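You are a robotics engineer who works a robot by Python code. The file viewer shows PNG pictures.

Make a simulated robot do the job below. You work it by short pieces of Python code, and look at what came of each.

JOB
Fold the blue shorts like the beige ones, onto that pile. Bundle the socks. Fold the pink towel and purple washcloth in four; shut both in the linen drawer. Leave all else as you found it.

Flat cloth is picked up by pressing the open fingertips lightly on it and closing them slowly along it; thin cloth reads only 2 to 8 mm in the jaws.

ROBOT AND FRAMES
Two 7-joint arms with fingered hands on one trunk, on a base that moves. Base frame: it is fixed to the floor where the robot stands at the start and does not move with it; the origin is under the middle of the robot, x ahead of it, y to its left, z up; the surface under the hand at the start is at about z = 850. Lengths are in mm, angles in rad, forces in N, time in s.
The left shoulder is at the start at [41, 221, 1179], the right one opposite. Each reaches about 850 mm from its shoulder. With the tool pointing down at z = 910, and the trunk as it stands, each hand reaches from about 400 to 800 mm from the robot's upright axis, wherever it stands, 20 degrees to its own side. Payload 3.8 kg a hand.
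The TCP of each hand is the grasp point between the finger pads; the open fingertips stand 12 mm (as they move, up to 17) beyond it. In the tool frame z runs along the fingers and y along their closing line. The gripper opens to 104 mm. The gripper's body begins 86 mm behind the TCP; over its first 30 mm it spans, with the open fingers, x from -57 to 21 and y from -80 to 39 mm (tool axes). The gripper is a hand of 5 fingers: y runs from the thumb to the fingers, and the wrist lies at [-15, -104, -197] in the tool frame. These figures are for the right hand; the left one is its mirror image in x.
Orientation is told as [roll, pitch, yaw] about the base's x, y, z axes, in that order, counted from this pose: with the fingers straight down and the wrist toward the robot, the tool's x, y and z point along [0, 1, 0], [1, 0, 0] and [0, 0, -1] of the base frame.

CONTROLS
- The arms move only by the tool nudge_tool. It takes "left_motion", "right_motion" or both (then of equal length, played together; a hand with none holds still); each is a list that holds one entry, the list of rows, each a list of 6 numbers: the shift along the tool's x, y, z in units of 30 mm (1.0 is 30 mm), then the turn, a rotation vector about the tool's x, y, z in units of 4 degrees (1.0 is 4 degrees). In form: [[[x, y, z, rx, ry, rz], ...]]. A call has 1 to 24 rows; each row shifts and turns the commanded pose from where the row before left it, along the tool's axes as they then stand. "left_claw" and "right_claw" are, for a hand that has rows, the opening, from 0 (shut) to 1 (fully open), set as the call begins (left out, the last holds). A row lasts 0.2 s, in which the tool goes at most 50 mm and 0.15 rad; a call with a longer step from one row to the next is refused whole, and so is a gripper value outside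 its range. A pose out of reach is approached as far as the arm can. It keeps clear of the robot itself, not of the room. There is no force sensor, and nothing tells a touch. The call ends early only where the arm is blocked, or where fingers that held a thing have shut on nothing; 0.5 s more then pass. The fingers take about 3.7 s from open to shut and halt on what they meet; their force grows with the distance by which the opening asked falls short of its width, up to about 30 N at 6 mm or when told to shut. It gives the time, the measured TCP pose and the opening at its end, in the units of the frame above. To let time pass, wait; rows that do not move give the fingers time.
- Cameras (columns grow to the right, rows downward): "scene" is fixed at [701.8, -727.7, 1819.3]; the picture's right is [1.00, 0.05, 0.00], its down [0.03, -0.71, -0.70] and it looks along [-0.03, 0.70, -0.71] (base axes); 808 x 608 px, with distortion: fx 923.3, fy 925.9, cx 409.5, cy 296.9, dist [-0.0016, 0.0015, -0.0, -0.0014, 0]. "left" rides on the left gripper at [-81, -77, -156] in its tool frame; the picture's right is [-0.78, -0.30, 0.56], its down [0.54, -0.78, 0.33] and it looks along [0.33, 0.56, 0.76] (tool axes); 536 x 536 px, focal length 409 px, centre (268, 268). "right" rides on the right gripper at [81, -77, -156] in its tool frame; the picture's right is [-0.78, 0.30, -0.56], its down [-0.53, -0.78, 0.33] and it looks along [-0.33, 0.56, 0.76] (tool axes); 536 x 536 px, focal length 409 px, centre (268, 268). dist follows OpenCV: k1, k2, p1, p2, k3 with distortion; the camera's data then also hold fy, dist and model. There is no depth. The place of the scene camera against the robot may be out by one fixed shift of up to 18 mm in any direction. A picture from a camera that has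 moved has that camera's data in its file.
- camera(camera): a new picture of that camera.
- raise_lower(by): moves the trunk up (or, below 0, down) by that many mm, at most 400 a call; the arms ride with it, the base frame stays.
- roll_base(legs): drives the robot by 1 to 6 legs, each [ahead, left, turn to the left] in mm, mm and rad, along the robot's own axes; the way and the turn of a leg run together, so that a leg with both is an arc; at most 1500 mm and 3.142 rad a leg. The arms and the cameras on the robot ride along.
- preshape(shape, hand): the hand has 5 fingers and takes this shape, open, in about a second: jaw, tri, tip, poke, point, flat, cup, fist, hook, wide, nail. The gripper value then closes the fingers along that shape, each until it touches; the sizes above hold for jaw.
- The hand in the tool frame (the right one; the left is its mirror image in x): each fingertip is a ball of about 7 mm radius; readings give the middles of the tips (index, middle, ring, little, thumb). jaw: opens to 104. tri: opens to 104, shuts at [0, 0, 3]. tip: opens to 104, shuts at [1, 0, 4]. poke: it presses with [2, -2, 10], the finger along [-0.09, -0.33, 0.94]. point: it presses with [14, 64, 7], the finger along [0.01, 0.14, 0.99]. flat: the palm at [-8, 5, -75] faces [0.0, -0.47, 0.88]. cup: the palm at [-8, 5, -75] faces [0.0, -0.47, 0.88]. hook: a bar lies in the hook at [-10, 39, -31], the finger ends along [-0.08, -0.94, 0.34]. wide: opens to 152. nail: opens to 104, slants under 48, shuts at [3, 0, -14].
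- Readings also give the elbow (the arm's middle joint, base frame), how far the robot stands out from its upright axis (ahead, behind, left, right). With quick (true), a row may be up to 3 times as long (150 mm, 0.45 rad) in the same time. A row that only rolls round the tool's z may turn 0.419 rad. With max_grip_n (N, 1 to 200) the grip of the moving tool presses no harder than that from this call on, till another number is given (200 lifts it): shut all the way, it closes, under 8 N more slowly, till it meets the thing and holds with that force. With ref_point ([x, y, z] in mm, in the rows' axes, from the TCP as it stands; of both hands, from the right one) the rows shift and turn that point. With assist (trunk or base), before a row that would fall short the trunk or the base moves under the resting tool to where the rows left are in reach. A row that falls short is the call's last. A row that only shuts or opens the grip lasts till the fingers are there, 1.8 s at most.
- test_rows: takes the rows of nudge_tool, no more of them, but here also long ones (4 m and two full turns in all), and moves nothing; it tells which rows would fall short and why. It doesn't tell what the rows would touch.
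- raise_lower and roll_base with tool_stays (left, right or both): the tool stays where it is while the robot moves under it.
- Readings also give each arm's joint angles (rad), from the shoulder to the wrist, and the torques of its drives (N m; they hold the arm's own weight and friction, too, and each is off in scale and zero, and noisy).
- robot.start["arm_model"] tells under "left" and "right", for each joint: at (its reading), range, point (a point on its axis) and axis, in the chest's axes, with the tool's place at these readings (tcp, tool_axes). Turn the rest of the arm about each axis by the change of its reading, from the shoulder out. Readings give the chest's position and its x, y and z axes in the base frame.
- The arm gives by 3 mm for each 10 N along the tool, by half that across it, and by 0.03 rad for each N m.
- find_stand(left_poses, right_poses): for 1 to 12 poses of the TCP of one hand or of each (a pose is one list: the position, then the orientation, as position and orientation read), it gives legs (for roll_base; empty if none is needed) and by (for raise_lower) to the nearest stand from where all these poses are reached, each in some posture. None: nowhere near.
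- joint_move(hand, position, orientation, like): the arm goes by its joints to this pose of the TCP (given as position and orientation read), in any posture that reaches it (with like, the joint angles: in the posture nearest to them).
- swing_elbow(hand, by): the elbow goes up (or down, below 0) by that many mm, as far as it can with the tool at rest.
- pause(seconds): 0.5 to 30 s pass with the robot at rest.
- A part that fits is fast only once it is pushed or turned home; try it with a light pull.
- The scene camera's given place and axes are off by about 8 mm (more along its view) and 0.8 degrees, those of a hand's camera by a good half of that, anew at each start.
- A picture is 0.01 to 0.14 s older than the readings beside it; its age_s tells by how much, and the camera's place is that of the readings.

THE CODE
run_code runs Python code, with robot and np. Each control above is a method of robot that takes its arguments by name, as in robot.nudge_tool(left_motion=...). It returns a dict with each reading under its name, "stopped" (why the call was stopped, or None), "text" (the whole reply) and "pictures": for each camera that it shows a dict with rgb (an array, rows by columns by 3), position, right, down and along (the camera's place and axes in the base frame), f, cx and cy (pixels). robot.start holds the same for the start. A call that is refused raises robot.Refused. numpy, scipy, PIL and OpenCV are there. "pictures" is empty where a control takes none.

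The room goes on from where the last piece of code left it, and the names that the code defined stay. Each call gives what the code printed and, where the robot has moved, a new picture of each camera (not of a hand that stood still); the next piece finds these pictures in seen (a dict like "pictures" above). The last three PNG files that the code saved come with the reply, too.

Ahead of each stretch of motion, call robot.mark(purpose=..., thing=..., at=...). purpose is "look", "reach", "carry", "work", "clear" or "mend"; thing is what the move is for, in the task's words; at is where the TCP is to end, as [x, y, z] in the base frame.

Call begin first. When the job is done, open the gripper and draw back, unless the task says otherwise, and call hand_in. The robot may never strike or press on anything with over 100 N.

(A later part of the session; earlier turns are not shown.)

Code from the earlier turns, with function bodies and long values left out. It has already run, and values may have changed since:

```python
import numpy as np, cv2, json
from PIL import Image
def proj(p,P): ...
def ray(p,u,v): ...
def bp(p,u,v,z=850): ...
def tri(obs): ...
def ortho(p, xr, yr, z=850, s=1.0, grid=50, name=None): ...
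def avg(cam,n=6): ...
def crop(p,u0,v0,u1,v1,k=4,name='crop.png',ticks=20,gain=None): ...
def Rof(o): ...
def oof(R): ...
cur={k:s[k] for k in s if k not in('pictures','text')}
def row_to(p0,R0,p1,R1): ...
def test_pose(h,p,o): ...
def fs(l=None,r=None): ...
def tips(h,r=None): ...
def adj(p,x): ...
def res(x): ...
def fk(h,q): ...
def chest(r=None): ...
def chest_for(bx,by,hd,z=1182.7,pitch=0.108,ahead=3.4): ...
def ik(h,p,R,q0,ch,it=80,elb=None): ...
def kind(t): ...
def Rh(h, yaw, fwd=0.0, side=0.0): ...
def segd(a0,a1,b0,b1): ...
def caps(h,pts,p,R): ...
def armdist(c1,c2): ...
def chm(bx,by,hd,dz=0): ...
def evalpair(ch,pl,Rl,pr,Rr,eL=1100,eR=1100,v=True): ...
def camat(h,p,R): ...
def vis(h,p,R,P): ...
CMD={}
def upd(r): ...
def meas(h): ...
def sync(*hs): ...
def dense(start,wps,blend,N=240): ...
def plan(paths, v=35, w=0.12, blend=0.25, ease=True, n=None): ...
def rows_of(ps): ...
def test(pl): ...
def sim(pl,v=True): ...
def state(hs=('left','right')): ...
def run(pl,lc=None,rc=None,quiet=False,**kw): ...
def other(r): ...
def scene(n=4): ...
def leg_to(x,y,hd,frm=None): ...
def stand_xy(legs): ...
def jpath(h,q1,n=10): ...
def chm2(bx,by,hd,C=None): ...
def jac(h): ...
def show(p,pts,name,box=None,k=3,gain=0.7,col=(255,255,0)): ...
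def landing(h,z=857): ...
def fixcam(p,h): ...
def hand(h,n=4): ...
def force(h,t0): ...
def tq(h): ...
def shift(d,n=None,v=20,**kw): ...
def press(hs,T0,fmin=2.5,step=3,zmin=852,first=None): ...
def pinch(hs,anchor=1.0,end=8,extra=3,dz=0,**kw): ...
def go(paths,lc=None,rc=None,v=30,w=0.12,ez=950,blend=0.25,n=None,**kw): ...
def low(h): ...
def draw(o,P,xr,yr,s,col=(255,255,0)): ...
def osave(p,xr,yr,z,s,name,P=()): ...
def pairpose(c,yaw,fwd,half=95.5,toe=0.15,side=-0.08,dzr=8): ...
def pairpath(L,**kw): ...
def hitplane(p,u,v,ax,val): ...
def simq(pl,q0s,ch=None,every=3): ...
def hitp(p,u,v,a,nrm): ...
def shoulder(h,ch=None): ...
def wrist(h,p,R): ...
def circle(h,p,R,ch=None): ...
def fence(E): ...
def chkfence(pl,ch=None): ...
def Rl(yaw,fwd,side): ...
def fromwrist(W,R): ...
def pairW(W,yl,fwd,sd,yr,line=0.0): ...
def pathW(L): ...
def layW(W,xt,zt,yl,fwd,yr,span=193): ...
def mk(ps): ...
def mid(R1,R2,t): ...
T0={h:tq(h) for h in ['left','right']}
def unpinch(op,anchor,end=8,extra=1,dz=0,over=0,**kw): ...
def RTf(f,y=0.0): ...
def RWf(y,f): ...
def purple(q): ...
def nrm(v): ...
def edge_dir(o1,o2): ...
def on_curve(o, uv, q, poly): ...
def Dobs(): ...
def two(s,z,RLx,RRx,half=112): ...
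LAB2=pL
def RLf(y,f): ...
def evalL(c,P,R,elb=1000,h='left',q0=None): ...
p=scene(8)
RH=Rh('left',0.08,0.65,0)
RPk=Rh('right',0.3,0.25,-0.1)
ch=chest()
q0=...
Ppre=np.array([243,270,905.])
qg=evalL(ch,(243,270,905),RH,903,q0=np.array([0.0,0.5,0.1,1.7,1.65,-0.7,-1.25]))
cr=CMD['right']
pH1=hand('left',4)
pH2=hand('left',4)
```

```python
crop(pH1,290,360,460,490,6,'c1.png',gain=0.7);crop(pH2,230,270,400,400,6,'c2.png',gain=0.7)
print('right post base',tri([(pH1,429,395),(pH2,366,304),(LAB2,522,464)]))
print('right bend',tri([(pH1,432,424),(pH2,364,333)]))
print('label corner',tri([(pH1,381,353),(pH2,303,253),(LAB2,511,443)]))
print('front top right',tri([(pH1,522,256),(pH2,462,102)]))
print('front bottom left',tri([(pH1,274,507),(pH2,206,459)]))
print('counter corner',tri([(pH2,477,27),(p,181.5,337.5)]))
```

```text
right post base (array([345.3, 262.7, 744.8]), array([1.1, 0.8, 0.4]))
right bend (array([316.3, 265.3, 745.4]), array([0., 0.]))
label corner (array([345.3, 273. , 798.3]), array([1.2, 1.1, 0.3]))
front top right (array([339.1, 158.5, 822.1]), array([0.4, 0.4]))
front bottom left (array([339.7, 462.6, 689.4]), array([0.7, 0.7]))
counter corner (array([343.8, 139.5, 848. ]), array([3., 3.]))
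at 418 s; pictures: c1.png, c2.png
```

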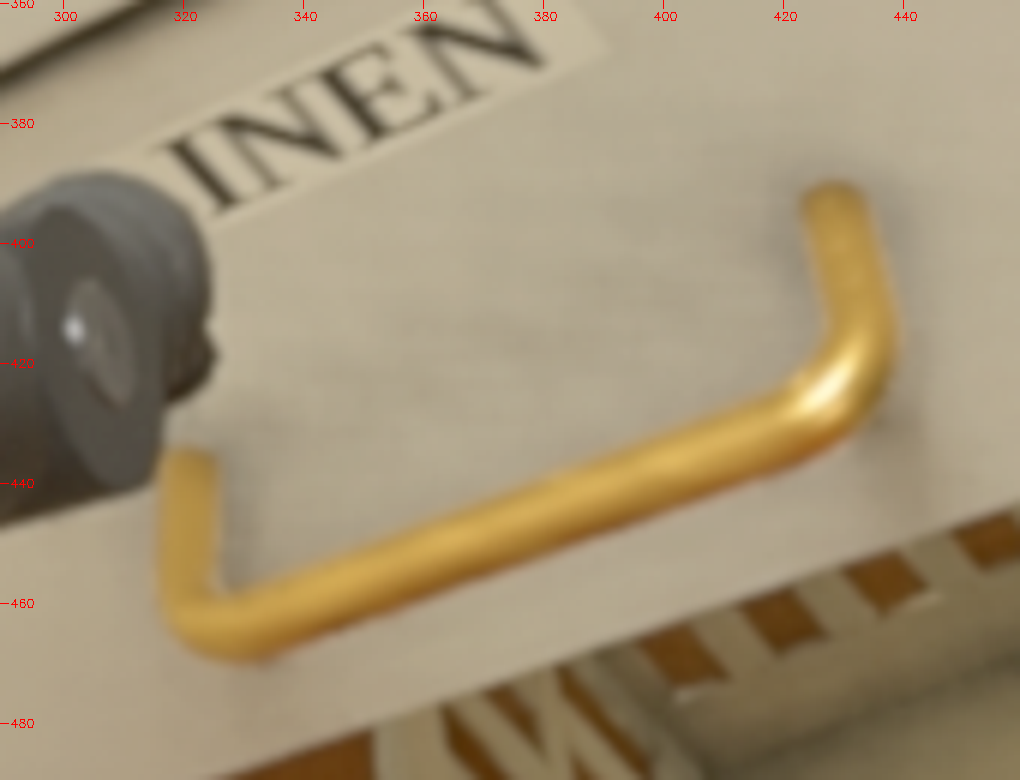

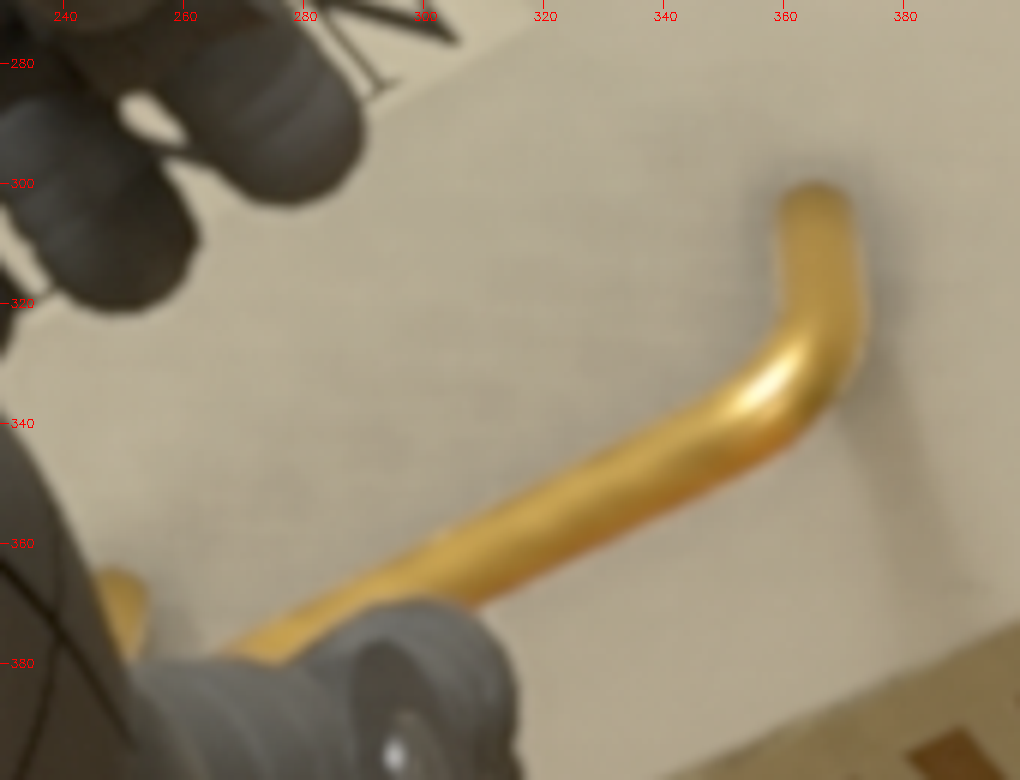

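```python
print('posts',tri([(pH1,428.5,394),(pH2,365,304)]),tri([(pH1,321,438),(pH2,248,368)]))
def line2(p1,a1,b1,p2,a2,b2,ys):
    n1=np.cross(ray(p1,*a1),ray(p1,*b1));n2=np.cross(ray(p2,*a2),ray(p2,*b2))
    for y in ys:
        A=np.array([[n1[0],n1[2]],[n2[0],n2[2]]]);b=np.array([n1@p1['position']-n1[1]*y,n2@p2['position']-n2[1]*y]);print(y,np.linalg.solve(A,b).round(1))
line2(pH1,(340,461),(415,432.7),pH2,(290,371.5),(345,344.5),[275,310,345])
print(hitplane(pH1,340,461,2,745),hitplane(pH1,415,432.7,2,745),hitplane(pH2,345,344.5,2,745),hitplane(pH2,290,371.5,2,745))
print(np.array(cur['left_fingertips']).round())
```

```text
posts (array([341.1, 261.6, 748.4]), array([0., 0.])) (array([339.9, 362.4, 748.5]), array([0.3, 0.3]))
275 [314.2 745.6]
310 [312.  747.4]
345 [309.9 749.1]
[314. 345. 745.] [315. 279. 745.] [315. 279. 745.] [316. 322. 745.]
[[ -5.  23.   4.]
 [ 11.  24.   3.]
 [ 27.  24.   0.]
 [ 43.  26. -12.]
 [  0. -24.   3.]]
at 418 s; pictures: none, as the robot has not moved
```

```python
RH=Rh('left',0.04,0.65,0);PH=np.array([311,295,741.])
robot.mark(purpose='reach',thing='linen drawer handle',at=[311,295,741])
go({'left':[(PH-40*RH[:,2],RH),(PH,RH)]},v=14,ez=860,lc=24)
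T0['left']=tq('left')
pL=hand('left',2);crop(pL,200,240,420,440,4,'c1.png',gain=0.7)
run({'left':[(PH,RH)]*6},lc=0,max_grip_n=25)
print(tips('left').round(),force('left',T0['left']).round(1))
pL=hand('left',2);crop(pL,200,240,420,440,4,'c2.png',gain=0.7)
```

```text
left maxerr 0 min elbow z 881 end q [ 0.12  0.41  0.12  1.47  1.63 -0.74 -1.35] elbow [-121.   70.  881.] ext 500
8 rows: every row is in reach
left [311.4 295.4 741.1] d [0.4 0.4 0.1] ang 0.002 gap 24.7 q [ 0.12  0.4   0.12  1.47  1.63 -0.74 -1.35] elb [-121.   69.  881.]
t 419.8 base [10.9, -252.8, 0.603] chest [19.1, -246.4, 1153.8] trunk [-226.0, 230.0]
left [312.8 295.3 738.4] d [ 1.8  0.3 -2.6] ang 0.010 gap 6.6 q [ 0.13  0.4   0.12  1.47  1.62 -0.74 -1.36] elb [-119.   70.  881.]
t 422.4 base [11.0, -252.8, 0.603] chest [20.0, -245.8, 1153.6] trunk [-226.0, 230.0]
[[324. 289. 742.]
 [324. 307. 743.]
 [323. 323. 747.]
 [313. 338. 755.]
 [312. 295. 737.]] [ 2.8 -0.1 -2.6]
at 422 s; pictures: scene, left, c1.png, c2.png
```

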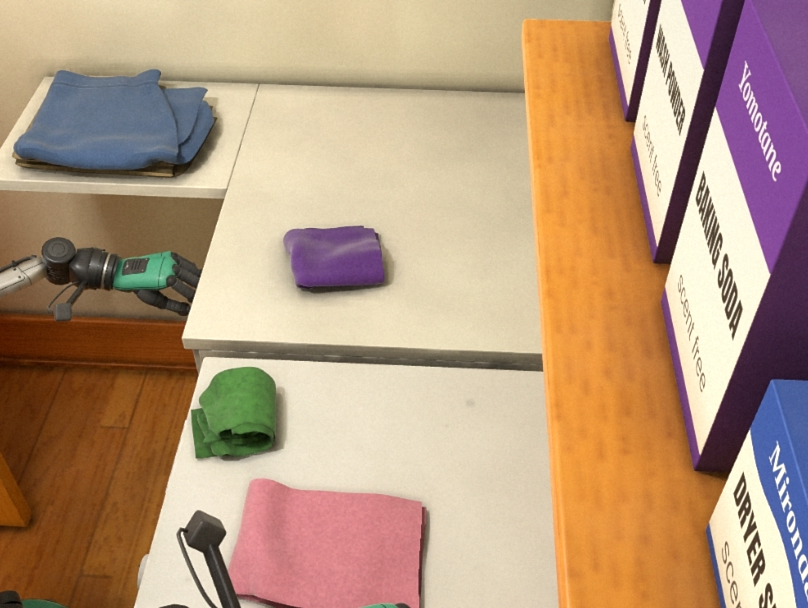

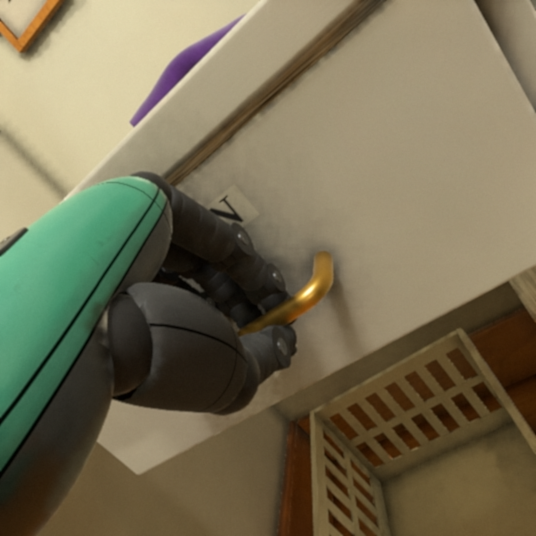

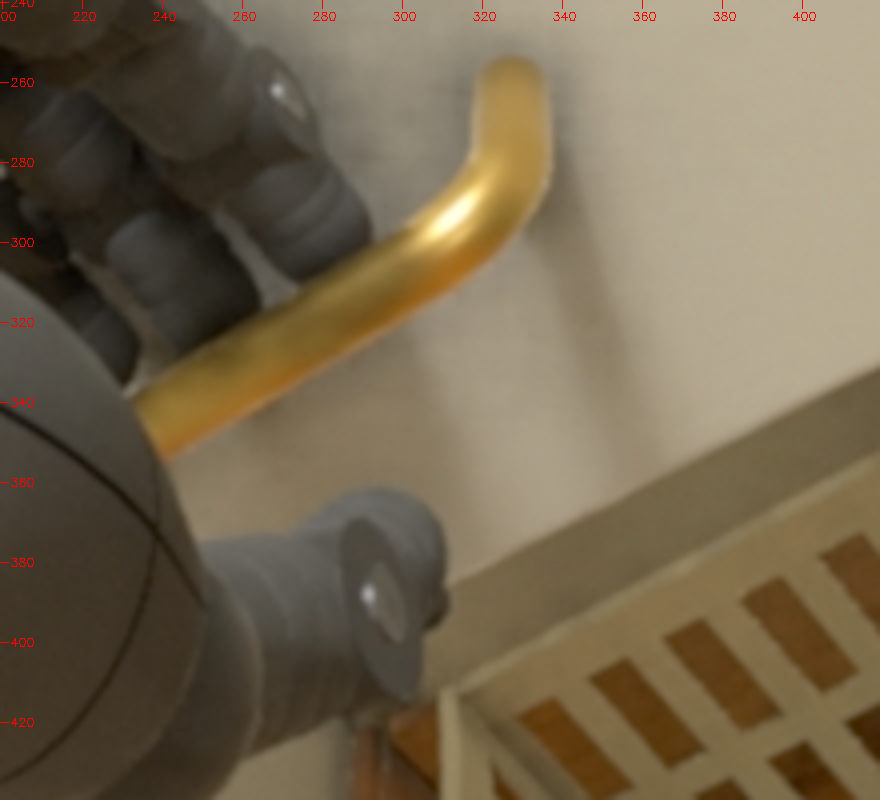

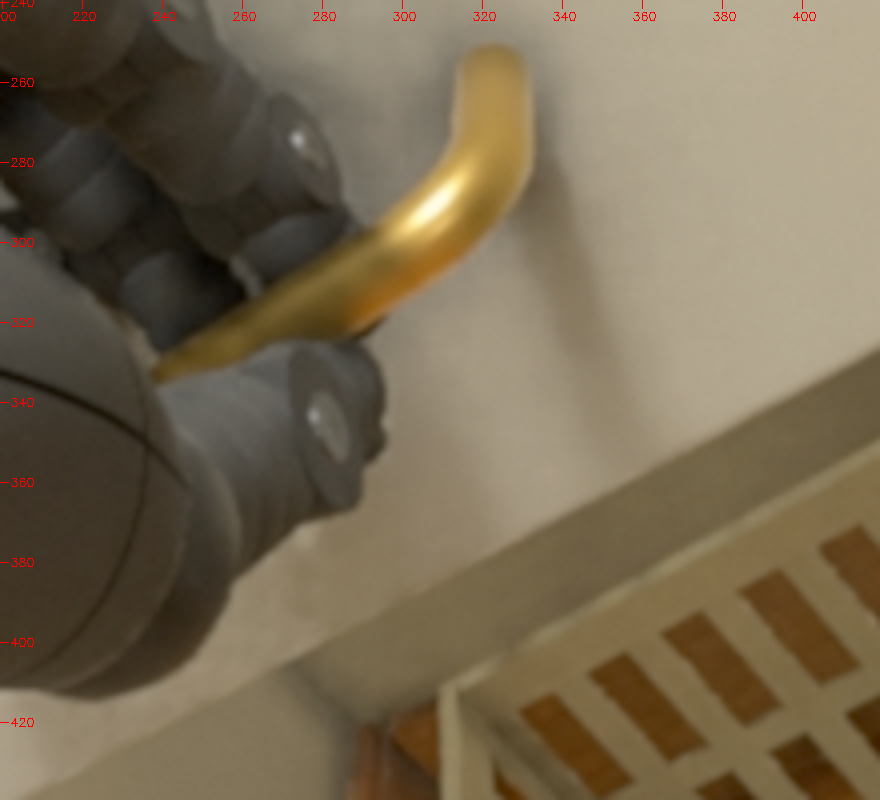

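```python
robot.mark(purpose='work',thing='linen drawer, pull open',at=[121,295,739])
xs=[0,4,10,18,30,46,66,88,110,132,152,170,183,190]
pl={'left':[(PH+[-x,0,-min(x,10)*0.2],RH) for x in xs]}
sim(pl)
if test(pl): run(pl)
print(tips('left').round(),force('left',T0['left']).round(1))
p=scene(4);crop(p,0,190,260,420,4,'c.png',gain=0.8)
```

```text
left maxerr 0 min elbow z 881 end q [-0.32  0.42  0.53  1.64  1.91 -1.   -1.57] elbow [-226.   15.  904.] ext 466
13 rows: every row is in reach
left [121.8 295.3 738.5] d [ 0.8  0.3 -0.5] ang 0.014 gap 4.4 q [-0.32  0.42  0.53  1.64  1.91 -1.   -1.58] elb [-226.   14.  903.]
t 425.5 base [10.9, -252.8, 0.603] chest [19.4, -246.6, 1153.3] trunk [-226.0, 230.0]
[[132. 290. 741.]
 [130. 307. 742.]
 [130. 322. 748.]
 [122. 337. 756.]
 [122. 294. 737.]] [18.5  6.5 -4.6]
at 425 s; pictures: scene, left, c.png
```

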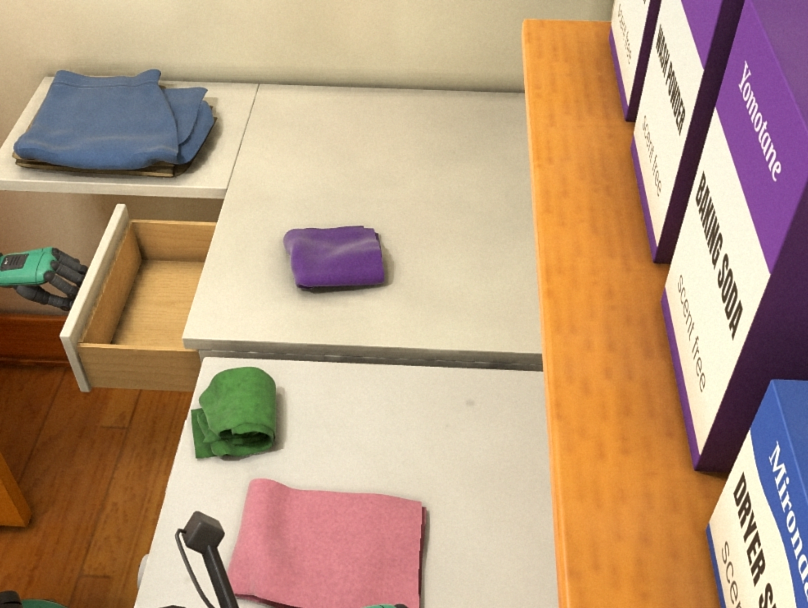

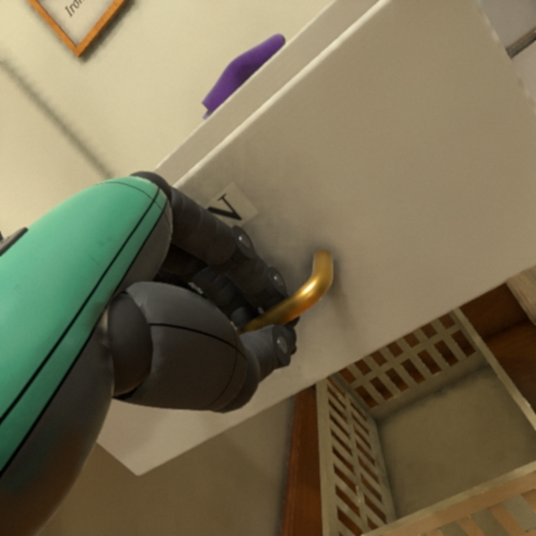

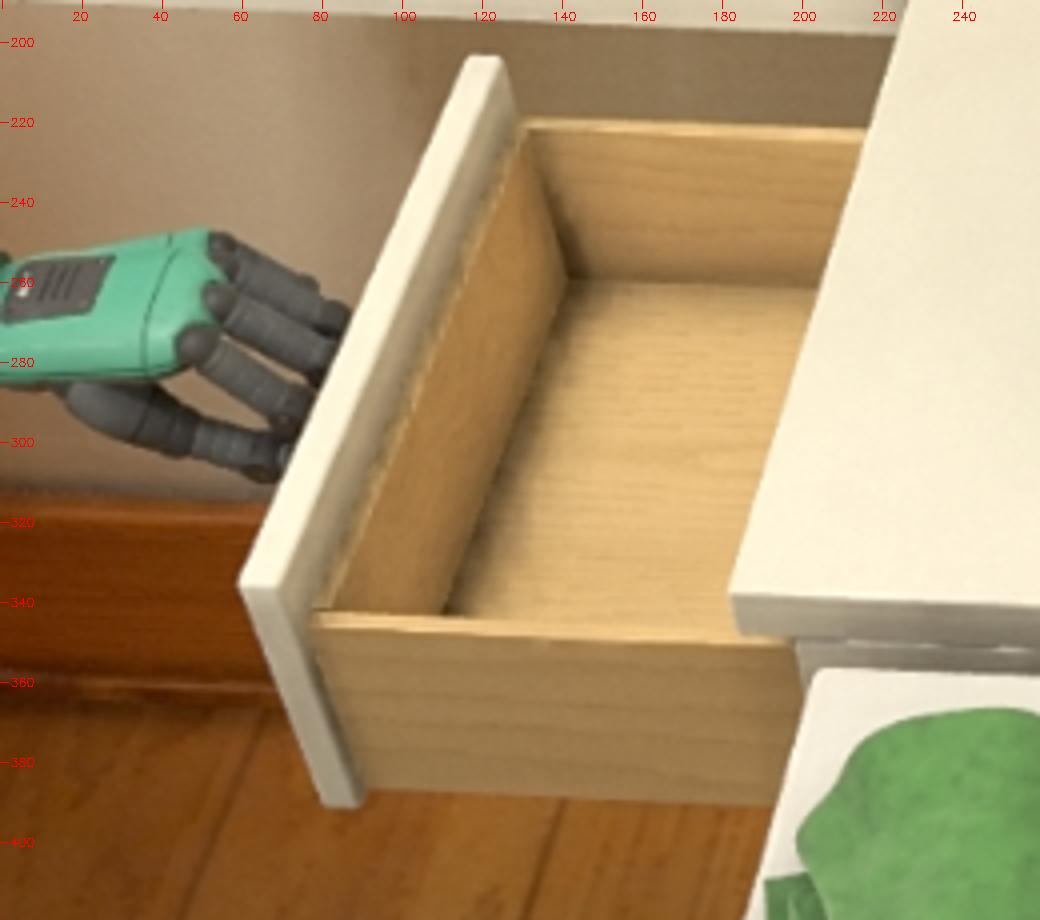

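```python
print('front top',bp(p,117,203.5,818),bp(p,124.5,203.5,818),bp(p,59.5,334,818),bp(p,68,335.5,818))
print('far wall top/floor',hitplane(p,131,222,0,176),hitplane(p,142,259,0,176),'near wall top',hitplane(p,80,342,0,170),hitplane(p,90,387,0,168))
for z in [690,700,710]: print(z,bp(p,142,259,z),bp(p,110,342,z))
print('orange thing',bp(p,28,527,0),bp(p,32,521,0),bp(p,0,525,0),hitplane(p,0,450,1,bp(p,28,527,0)[1]))
crop(p,0,400,120,608,4,'c.png',gain=0.7)
ch=chest()
for x,yw,f in [(50,0.04,0.65),(30,0.2,0.55),(0,0.3,0.5),(-20,0.35,0.5)]: evalL(ch,(x,295,739),Rh('left',yw,f,0),905)
```

```text
front top [156.5 464.2 818. ] [169.1 465.  818. ] [153.  166.7 818. ] [166.4 164.5 818. ]
far wall top/floor [176. 455. 786.] [176. 458. 696.] near wall top [170. 183. 784.] [168. 168. 695.]
690 [173.1 464.9 690. ] [170.8 266.2 690. ]
700 [177.7 454.5 700. ] [175.5 257.6 700. ]
710 [182.4 444.1 710. ] [180.2 248.9 710. ]
orange thing [-184.1  313.3    0. ] [-180.3  328.6    0. ] [-247.8  314.9    0. ] [-154.  313.  295.]
(50, 295, 739) e0 a0.00 [-0.38  0.35  0.72  1.61  1.93 -1.2  -1.62] elb [-235.   -9.  905.] wr [-153.  302.  833.] ext 473 fence 309 57
(30, 295, 739) e0 a0.00 [-0.45  0.25  0.79  1.77  1.76 -1.09 -1.47] elb [-239.  -44.  905.] wr [-161.  272.  853.] ext 440 fence 344 57
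(0, 295, 739) e0 a0.00 [-0.48  0.17  0.86  1.83  1.68 -1.08 -1.4 ] elb [-237.  -68.  905.] wr [-182.  254.  862.] ext 426 fence 368 53
(-20, 295, 739) e0 a0.00 [-0.48  0.13  0.91  1.83  1.68 -1.09 -1.4 ] elb [-234.  -79.  905.] wr [-200.  245.  862.] ext 425 fence 379 56
at 425 s; pictures: c.png
```

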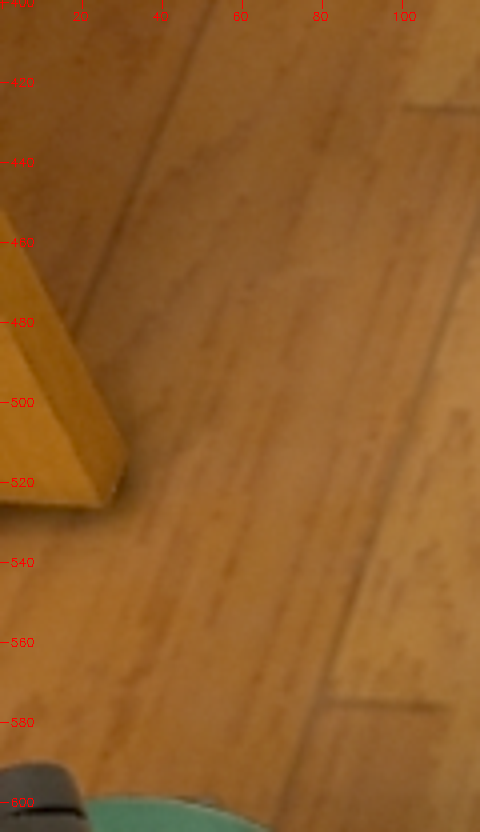

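```python
def fence(E): return np.hypot(np.maximum(E[...,0]+187,0),np.maximum(305-E[...,1],0))
robot.mark(purpose='reach',thing='linen drawer front',at=[160,285,802])
Pa=CMD['left'][0];RF=Rh('left',0.15,0.12,0)
pl=plan({'left':[(Pa-10*RH[:,2],RH),(Pa-45*RH[:,2],mid(RH,RF,0.1)),(np.array([100,288,830.]),mid(RH,RF,0.6)),(np.array([135,285,862.]),RF),(np.array([160,285,850.]),RF),(np.array([160,285,803.]),RF)]},v=18,w=0.1,blend=0.15)
pl['left']=[pl['left'][0]]*4+pl['left']
r=simq(pl,{},every=2);print([(round(fence(l[2][3])),round(fence(l[2][5]))) for l in r['left']]);test(pl)
```

```text
left 0 [121. 295. 739.] e0 [-0.32  0.42  0.53  1.64  1.91 -1.   -1.56] elb [-226.   14.  903.] ext 467
left 2 [121. 295. 739.] e0 [-0.32  0.42  0.53  1.64  1.91 -1.   -1.56] elb [-226.   14.  903.] ext 467
left 4 [121. 295. 739.] e0 [-0.32  0.42  0.53  1.64  1.91 -1.   -1.56] elb [-226.   14.  903.] ext 467
left 6 [107. 294. 757.] e0 [-0.38  0.44  0.58  1.71  1.91 -1.   -1.5 ] elb [-241.   12.  913.] ext 452
left 8 [ 95. 292. 788.] e0 [-0.49  0.51  0.63  1.87  1.83 -0.94 -1.3 ] elb [-267.   17.  935.] ext 417
left 10 [ 99. 289. 823.] e0 [-0.6   0.67  0.67  2.04  1.64 -0.88 -0.92] elb [-292.   45.  972.] ext 375
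left 12 [121. 286. 849.] e0 [-0.61  0.87  0.67  2.13  1.44 -0.89 -0.52] elb [-291.   94. 1006.] ext 353
left 14 [150. 285. 855.] e0 [-0.54  1.05  0.57  2.13  1.34 -0.89 -0.29] elb [-274.  137. 1030.] ext 354
left 16 [160. 285. 826.] e0 [-0.5   1.09  0.43  2.08  1.3  -0.79 -0.27] elb [-267.  145. 1032.] ext 367
left 18 [160. 285. 803.] e0 [-0.48  1.09  0.36  2.04  1.28 -0.74 -0.29] elb [-265.  146. 1029.] ext 377
[(291, 105), (291, 105), (291, 105), (291, 105), (291, 105), (292, 100), (293, 93), (295, 85), (288, 92), (276, 105), (260, 119), (238, 140), (211, 166), (183, 193), (168, 210), (159, 220), (160, 220), (159, 220), (159, 220)]
18 rows: every row is in reach
at 425 s; pictures: scene
```

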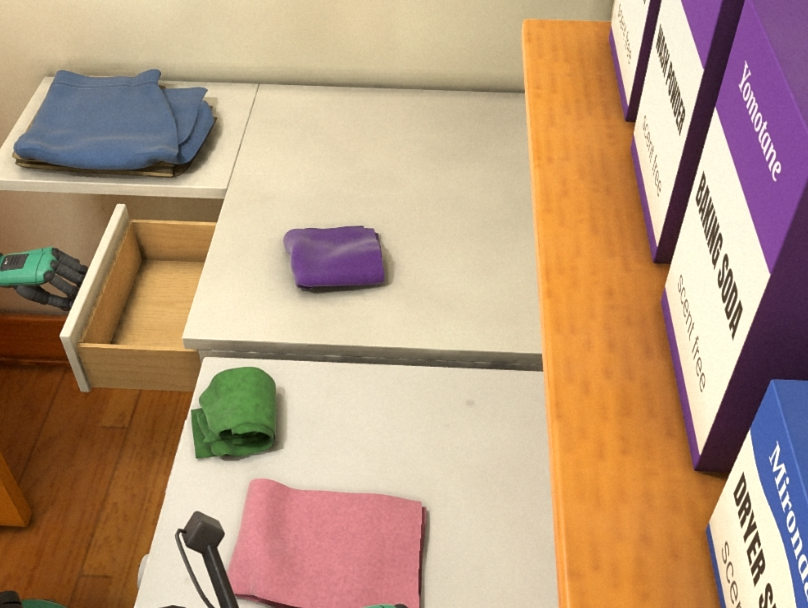

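```python
ps=pl['left']
ok=run({'left':ps[:11]},lc=22,quiet=True) and run({'left':ps[10:]},lc=46)
pL=hand('left',2);p=scene(2);crop(p,0,130,260,420,3,'c.png',gain=0.8);print(tips('left').round())
```

```text
left [160.2 285.6 802.1] d [ 0.2  0.6 -0.9] ang 0.004 gap 46.6 q [-0.46  1.07  0.35  2.04  1.27 -0.75 -0.29] elb [-265.  144. 1024.]
t 430.7 base [10.9, -252.8, 0.603] chest [19.2, -246.2, 1153.1] trunk [-226.0, 230.0]
[[191. 284. 803.]
 [189. 301. 801.]
 [185. 317. 806.]
 [183. 331. 818.]
 [130. 282. 795.]]
at 431 s; pictures: scene, left, c.png
```

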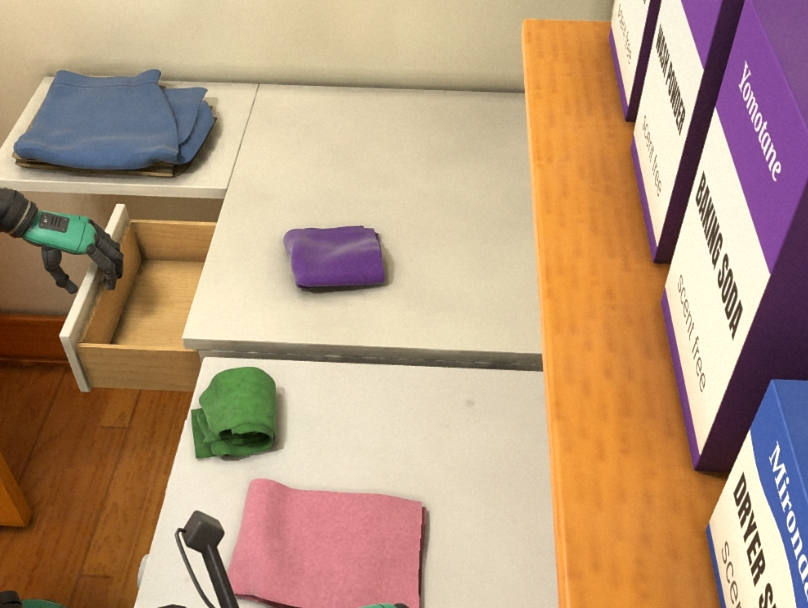

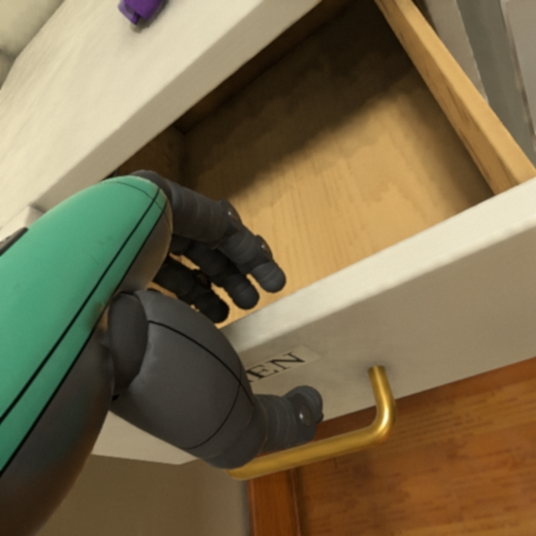

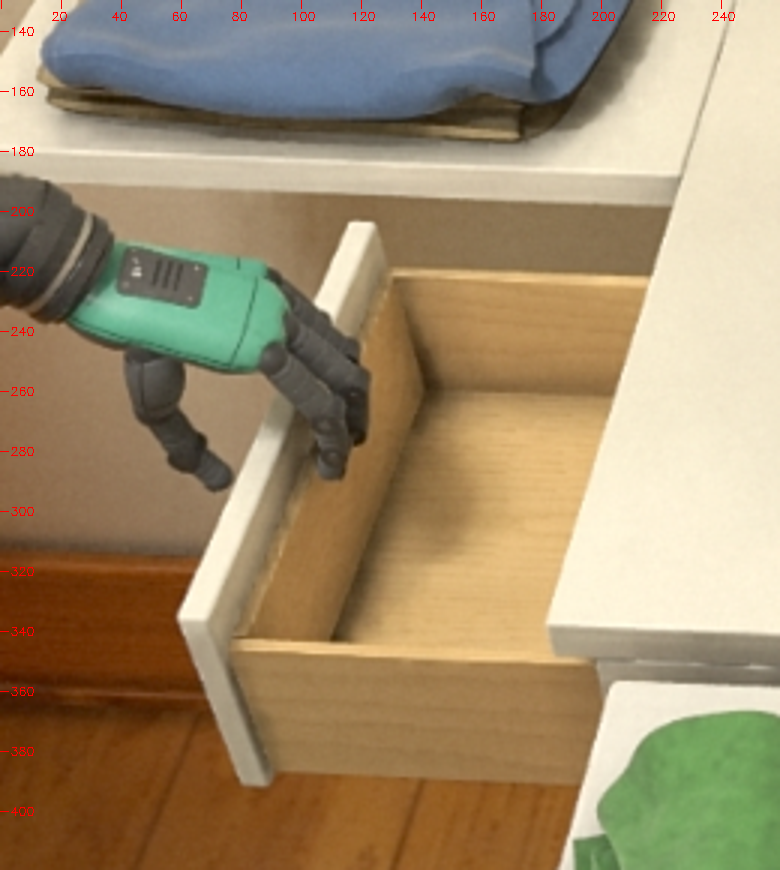

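```python
crop(pL,100,0,536,260,3,'c.png',gain=0.5)
for z in [696]: print(bp(pL,185,130,z),bp(pL,356,1,z),bp(pL,385,20,z),bp(pL,492,192,z))
print('near wall top inner',bp(pL,376,0,786),bp(pL,494,192,786))
```

```text
[588.9 461.7 696. ] [577.5 188.3 696. ] [507.7 173.2 696. ] [256.  171.3 696. ]
near wall top inner [381.5 178.5 786. ] [191.2 178.2 786. ]
at 431 s; pictures: c.png
```

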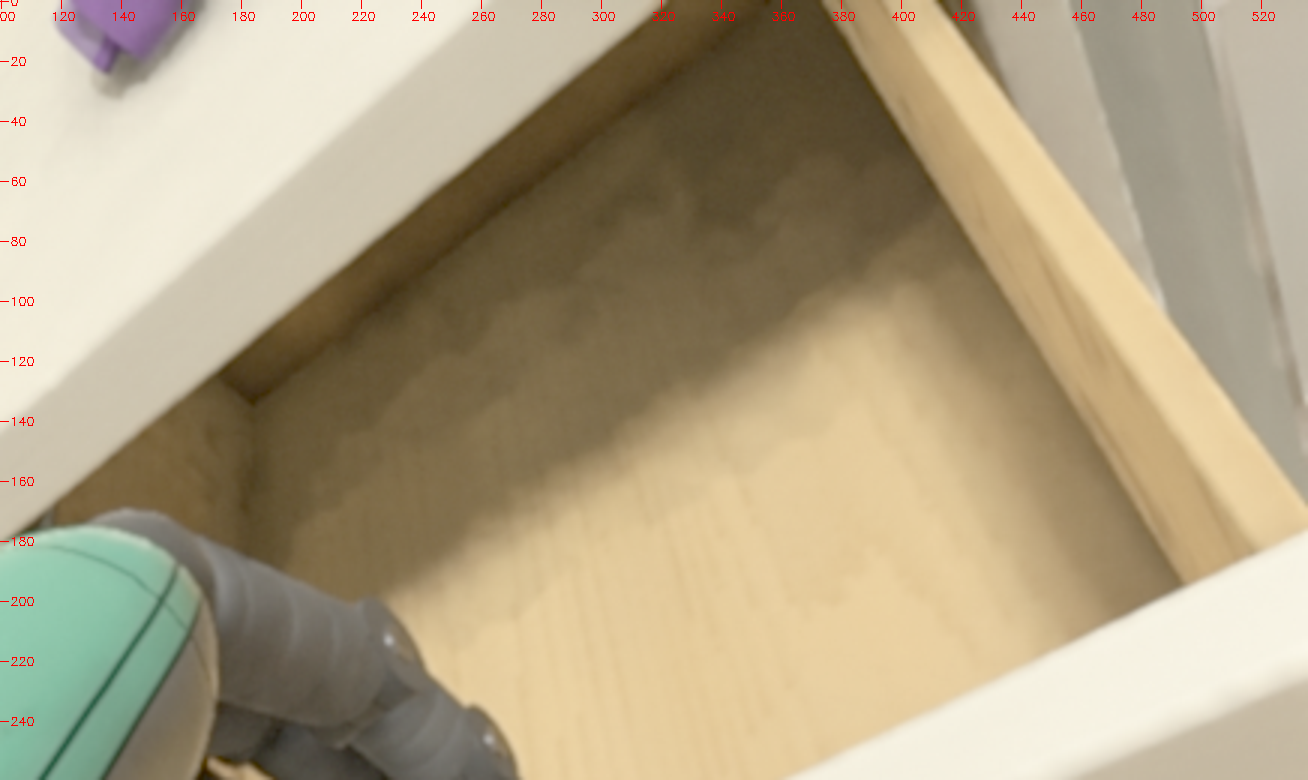

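```python
robot.mark(purpose='work',thing='linen drawer, pull open',at=[40,285,803])
Pa=CMD['left'][0]
run({'left':[(Pa,RF)]*7},lc=0,max_grip_n=14);print(tips('left').round())
xs=[0,5,14,28,44,60,74,86,95,100]
pl={'left':[(Pa+[-x,0,0],RF) for x in xs]}
r=sim(pl);print([(round(fence(l[2][3])),round(fence(l[2][5]))) for l in r['left']])
run(pl);print(tips('left').round())
```

```text
left [160.2 285.5 802.2] d [ 0.2  0.5 -0.8] ang 0.004 gap 14.2 q [-0.46  1.07  0.35  2.04  1.27 -0.75 -0.3 ] elb [-265.  144. 1025.]
t 434.3 base [10.9, -252.8, 0.603] chest [19.2, -246.2, 1153.1] trunk [-226.0, 230.0]
[[173. 281. 799.]
 [173. 299. 799.]
 [174. 315. 804.]
 [172. 330. 817.]
 [146. 284. 798.]]
left maxerr 0 min elbow z 1015 end q [-0.78  0.8   0.74  2.1   1.47 -0.88 -0.67] elbow [-314.   63. 1015.] ext 361
[(161, 220), (165, 215), (172, 206), (184, 192), (197, 177), (210, 161), (221, 147), (231, 135), (238, 126), (242, 121)]
left [ 60.5 285.1 802.6] d [ 0.5  0.1 -0.4] ang 0.005 gap 14.0 q [-0.77  0.79  0.73  2.1   1.46 -0.88 -0.67] elb [-313.   63. 1013.]
t 436.4 base [10.9, -252.7, 0.603] chest [19.3, -246.2, 1153.1] trunk [-226.0, 230.0]
[[ 73. 281. 800.]
 [ 73. 298. 799.]
 [ 74. 314. 804.]
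 [ 72. 330. 817.]
 [ 47. 283. 799.]]
at 436 s; pictures: scene, left
```

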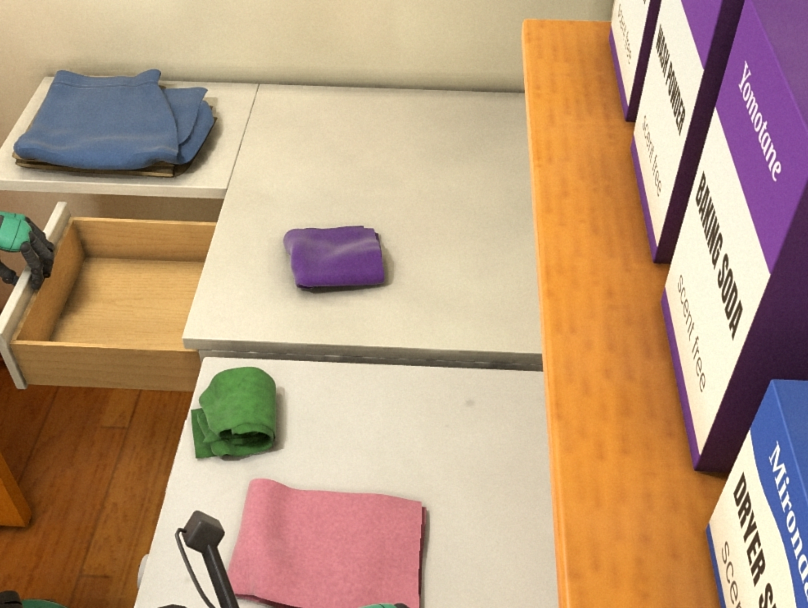

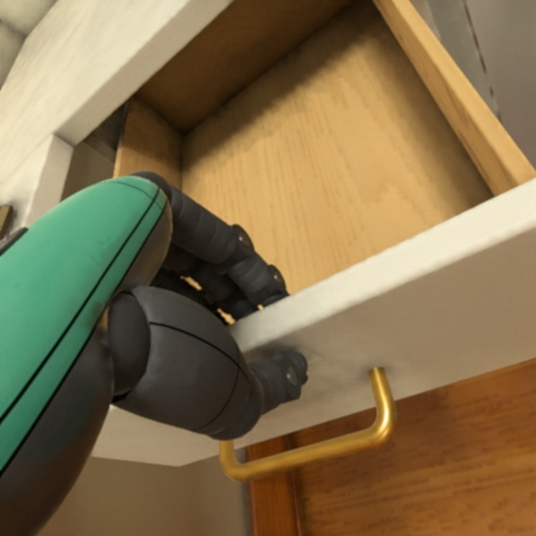

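```python
for i in range(3):
    shift({'left':[-10,0,0]},n=2,quiet=True)
    d=meas('left')[0]-CMD['left'][0];print(CMD['left'][0],d.round(1),tips('left')[[0,1,4],0].round(1))
    if d[0]>1.5: break
p=scene(2);crop(p,0,190,260,420,4,'c.png',gain=0.8)
```

```text
[ 50. 285. 803.] [ 0.5  0.2 -0.2] [63.1 63.2 36.8]
[ 40. 285. 803.] [ 0.   0.  -0.2] [52.6 52.7 26.3]
[ 30. 285. 803.] [ 4.4 -0.1  0. ] [47.  48.1 22.1]
at 439 s; pictures: scene, left, c.png
```

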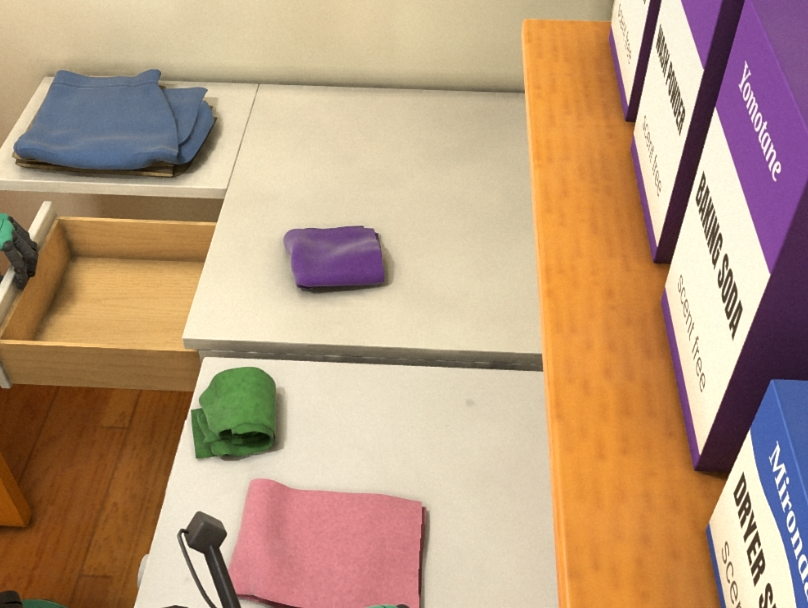

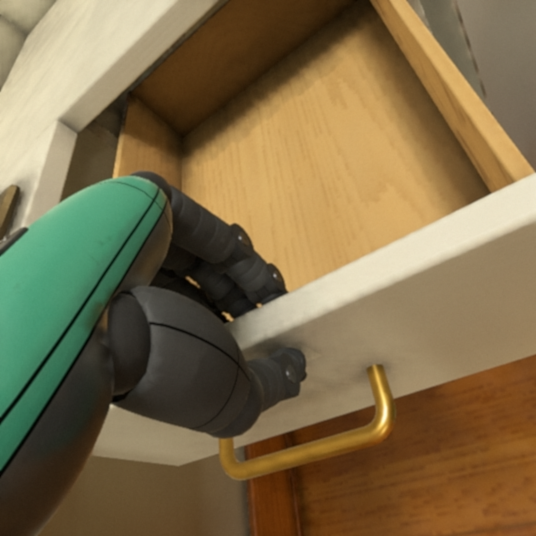

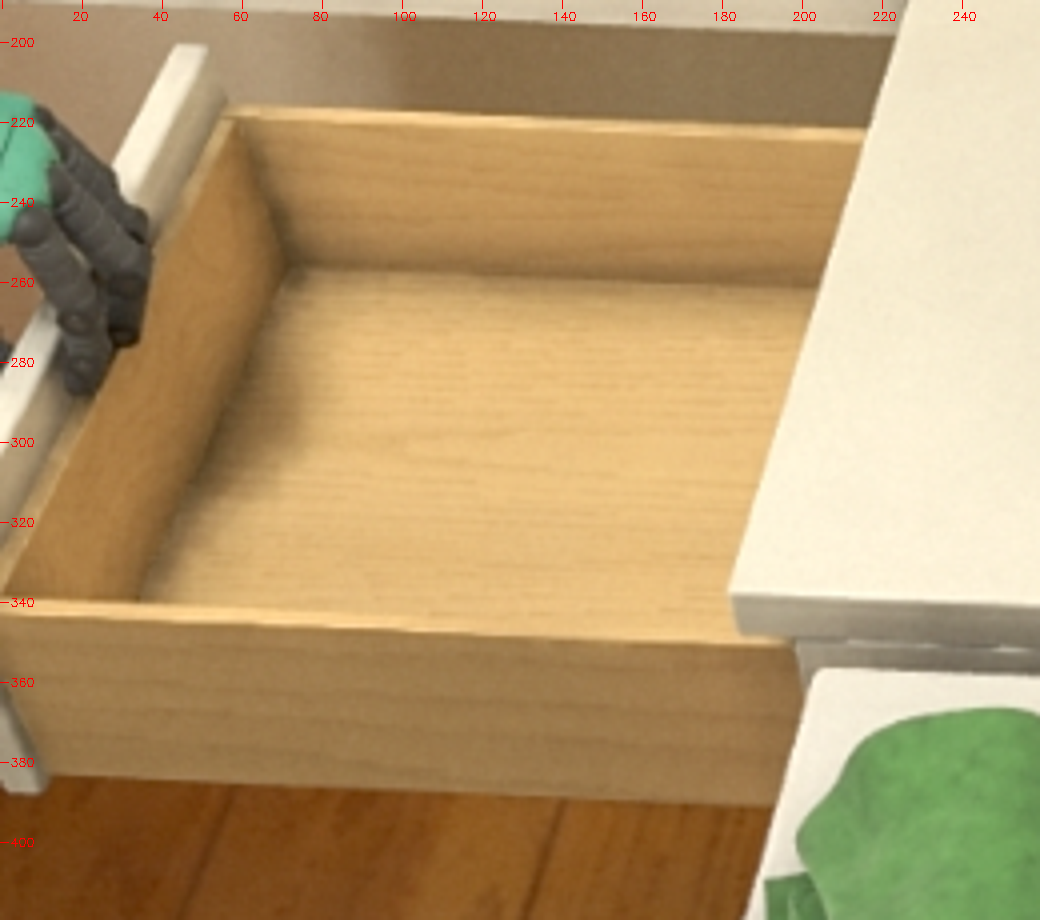

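```python
p=scene(6);osave(p,(440,760),(-290,-60),870,3,'o.png')
Pa=np.array([36,285,803.]);RTL=Rh('left',-0.04,0.08,-0.03)
pl=plan({'left':[(Pa+[0,0,50],RF),(np.array([130,230,930.]),mid(RF,RTL,0.2)),(np.array([340,20,975.]),mid(RF,RTL,0.7)),(np.array([480,-160,965.]),RTL),(np.array([513,-190,920.]),RTL)]},v=34,w=0.1)
pl['right']=[CMD['right']]*len(pl['left'])
r=simq(pl,{},every=3);print([(round(fence(l[2][3])),round(fence(l[2][5]))) for l in r['left']]);del pl['right'];test(pl)
```

```text
left 0 [ 30. 285. 803.] e0 [-0.83  0.72  0.81  2.1   1.54 -0.92 -0.78] elb [-321.   41. 1016.] ext 362
left 3 [ 54. 275. 868.] e0 [-0.84  0.78  0.95  2.23  1.54 -1.01 -0.59] elb [-322.   56. 1028.] ext 328
left 6 [123. 233. 924.] e0 [-0.78  0.98  0.95  2.38  1.45 -1.03 -0.22] elb [-303.  111. 1049.] ext 288
left 9 [192. 168. 943.] e2 [-0.71  1.29  0.83  2.48  1.28 -0.95  0.22] elb [-261.  177. 1095.] ext 259
left 12 [261.  99. 958.] e0 [-0.67  1.82  0.78  2.48  1.15 -0.79  0.77] elb [-164.  233. 1196.] ext 259
left 15 [330.  30. 973.] e0 [-0.76  2.27  0.95  2.36  1.12 -0.75  1.14] elb [ -47.  227. 1263.] ext 294
left 18 [392. -47. 971.] e14 [-1.04  2.54  1.25  2.17  1.08 -0.92  1.25] elb [  44.  213. 1236.] ext 343
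left 21 [ 452. -124.  967.] e151 [-1.12  2.54  1.37  2.    1.04 -1.02  1.3 ] elb [  50.  215. 1220.] ext 386
left 24 [ 505. -183.  931.] e267 [-1.12  2.54  1.33  1.91  0.95 -1.02  1.44] elb [  50.  216. 1219.] ext 408
left 25 [ 513. -190.  920.] e285 [-1.12  2.54  1.32  1.9   0.92 -1.02  1.47] elb [  50.  216. 1219.] ext 411
right 0 [ 680. -400. 1060.] e0 [ 1.57  1.88 -1.24  2.01  1.34 -0.89  0.57] elb [ 291. -676. 1166.] ext 383
right 3 [ 680. -400. 1060.] e0 [ 1.57  1.88 -1.24  2.01  1.34 -0.89  0.57] elb [ 291. -676. 1166.] ext 383
right 6 [ 680. -400. 1060.] e0 [ 1.57  1.88 -1.24  2.01  1.34 -0.89  0.57] elb [ 291. -676. 1166.] ext 383
right 9 [ 680. -400. 1060.] e0 [ 1.57  1.88 -1.24  2.01  1.34 -0.89  0.57] elb [ 291. -676. 1166.] ext 383
right 12 [ 680. -400. 1060.] e0 [ 1.57  1.88 -1.24  2.01  1.34 -0.89  0.57] elb [ 291. -676. 1166.] ext 383
right 15 [ 680. -400. 1060.] e0 [ 1.57  1.88 -1.24  2.01  1.34 -0.89  0.57] elb [ 291. -676. 1166.] ext 383
right 18 [ 680. -400. 1060.] e0 [ 1.57  1.88 -1.24  2.01  1.34 -0.89  0.57] elb [ 291. -676. 1166.] ext 383
right 21 [ 680. -400. 1060.] e0 [ 1.57  1.88 -1.24  2.01  1.34 -0.89  0.57] elb [ 291. -676. 1166.] ext 383
right 24 [ 680. -400. 1060.] e0 [ 1.57  1.88 -1.24  2.01  1.34 -0.89  0.57] elb [ 291. -676. 1166.] ext 383
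right 25 [ 680. -400. 1060.] e0 [ 1.57  1.88 -1.24  2.01  1.34 -0.89  0.57] elb [ 291. -676. 1166.] ext 383
gap 157
[(264, 92), (263, 94), (259, 99), (249, 118), (234, 144), (215, 170), (194, 196), (174, 225), (152, 255), (128, 285), (104, 314), (84, 346), (76, 378), (93, 409), (125, 441), (160, 472), (196, 503), (232, 534), (249, 558), (253, 567), (253, 571), (253, 574), (253, 576), (253, 577), (253, 577), (253, 577)]
25 rows: every row is in reach
at 439 s; pictures: scene, o.png
```

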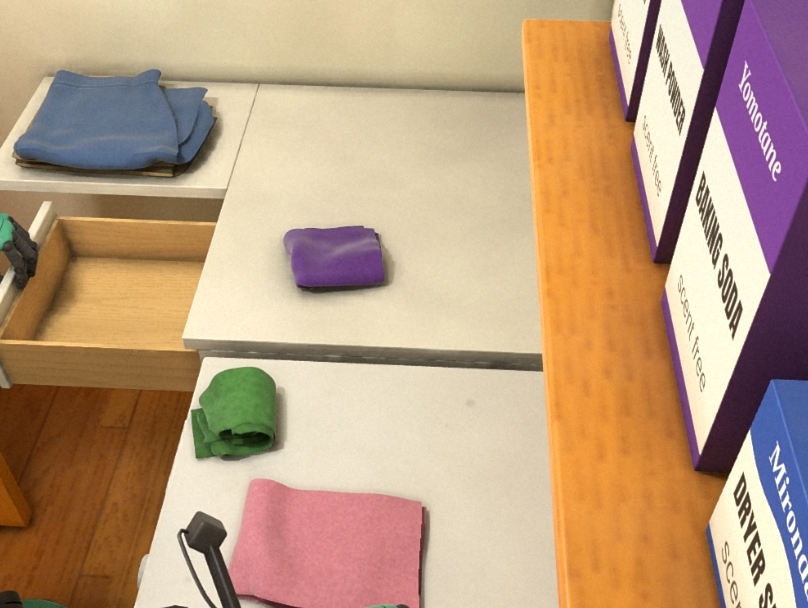

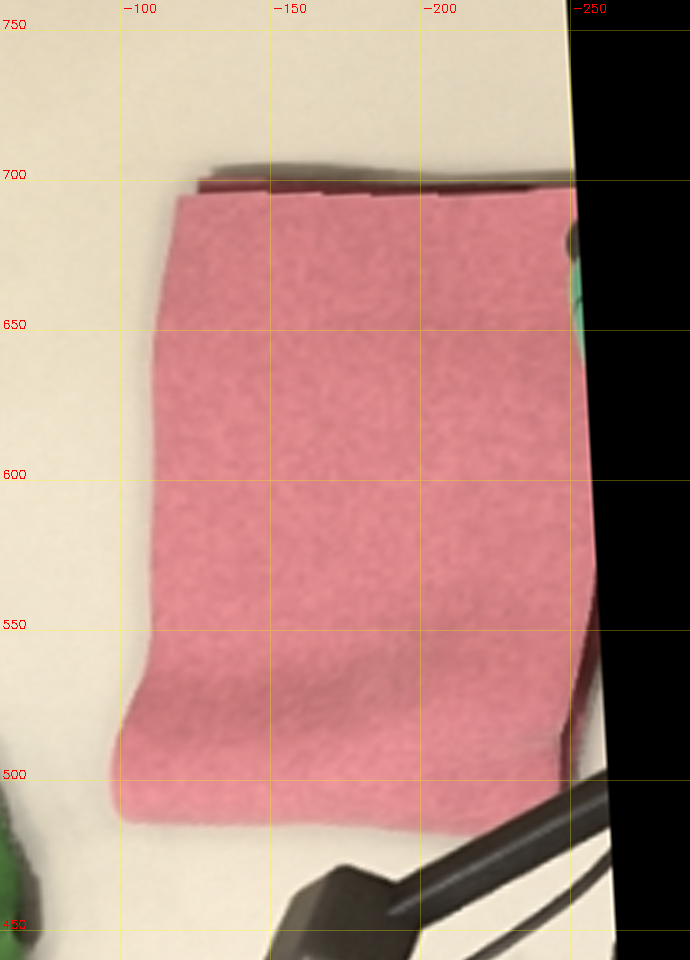

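```python
ch=chest()
def jshow(q0,q1,h='left',n=10):
    for t in np.linspace(0,1,n+1):
        tt,Rt,pts,axs=fk(h,q0+(q1-q0)*t);P=ch[0]+ch[1]@tt;R=ch[1]@Rt;pts=pts@ch[1].T+ch[0]
        print('  ',P.round(),'z-axis',R[:,2].round(2),'cam',(P+R@[-81,-77,-156]).round(),'elb',pts[3].round(),round(fence(pts[3])),'wr',pts[5].round())
pl=plan({'left':[(Pa+[0,0,45],RF),(np.array([75,285,890.]),RF)]},v=22);r=sim(pl);qa=r['left'][-1][0]
qb=evalL(ch,(505,-191,975),RTL,1120,q0=np.array([1.56,0.02,-1.7,1.6,0.7,-1.1,1.2]))
jshow(qa,qb)
```

```text
left maxerr 0 min elbow z 1016 end q [-0.8   0.87  0.96  2.21  1.53 -1.03 -0.49] elbow [-313.   82. 1035.] ext 332
(505, -191, 975) e0 a0.00 [ 1.6  -0.02 -1.43  1.6   0.87 -1.28  1.02] elb [ 187.   93. 1120.] wr [ 386. -165. 1163.] ext 475 fence 430 741
   [ 75. 285. 890.] z-axis [ 0.12  0.02 -0.99] cam [  -7.  191. 1036.] elb [-313.   82. 1035.] 223 wr [ -53.  281. 1073.]
   [111. 268. 863.] z-axis [ 0.22 -0.16 -0.96] cam [  25.  194. 1017.] elb [-286.   77.  986.] 228 wr [ -34.  284. 1032.]
   [171. 238. 847.] z-axis [ 0.3  -0.33 -0.89] cam [  75.  191. 1006.] elb [-244.   79.  943.] 226 wr [ 12. 278. 998.]
   [246. 194. 849.] z-axis [ 0.35 -0.49 -0.8 ] cam [ 140.  177. 1008.] elb [-189.   86.  911.] 219 wr [ 79. 263. 982.]
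   [323. 135. 872.] z-axis [ 0.33 -0.62 -0.72] cam [ 212.  148. 1027.] elb [-126.   96.  894.] 218 wr [159. 233. 987.]
   [390.  64. 908.] z-axis [ 0.26 -0.69 -0.67] cam [ 281.   99. 1062.] elb [-57. 107. 895.] 237 wr [ 238.  187. 1016.]
   [439. -14. 946.] z-axis [ 0.15 -0.71 -0.69] cam [ 338.   32. 1103.] elb [ 10. 116. 915.] 273 wr [ 305.  125. 1060.]
   [467. -91. 976.] z-axis [ 0.06 -0.65 -0.76] cam [ 376.  -51. 1140.] elb [ 71. 121. 950.] 317 wr [ 352.   49. 1107.]
   [ 480. -153.  988.] z-axis [ 0.   -0.51 -0.86] cam [ 396. -137. 1160.] elb [ 123.  119. 1000.] 362 wr [ 377.  -32. 1145.]
   [ 490. -189.  984.] z-axis [ 0.01 -0.3  -0.95] cam [ 404. -213. 1154.] elb [ 162.  110. 1058.] 400 wr [ 385. -107. 1164.]
   [ 505. -191.  975.] z-axis [ 0.08 -0.03 -1.  ] cam [ 413. -264. 1127.] elb [ 187.   93. 1120.] 430 wr [ 386. -165. 1163.]
at 439 s; pictures: none, as the robot has not moved
```

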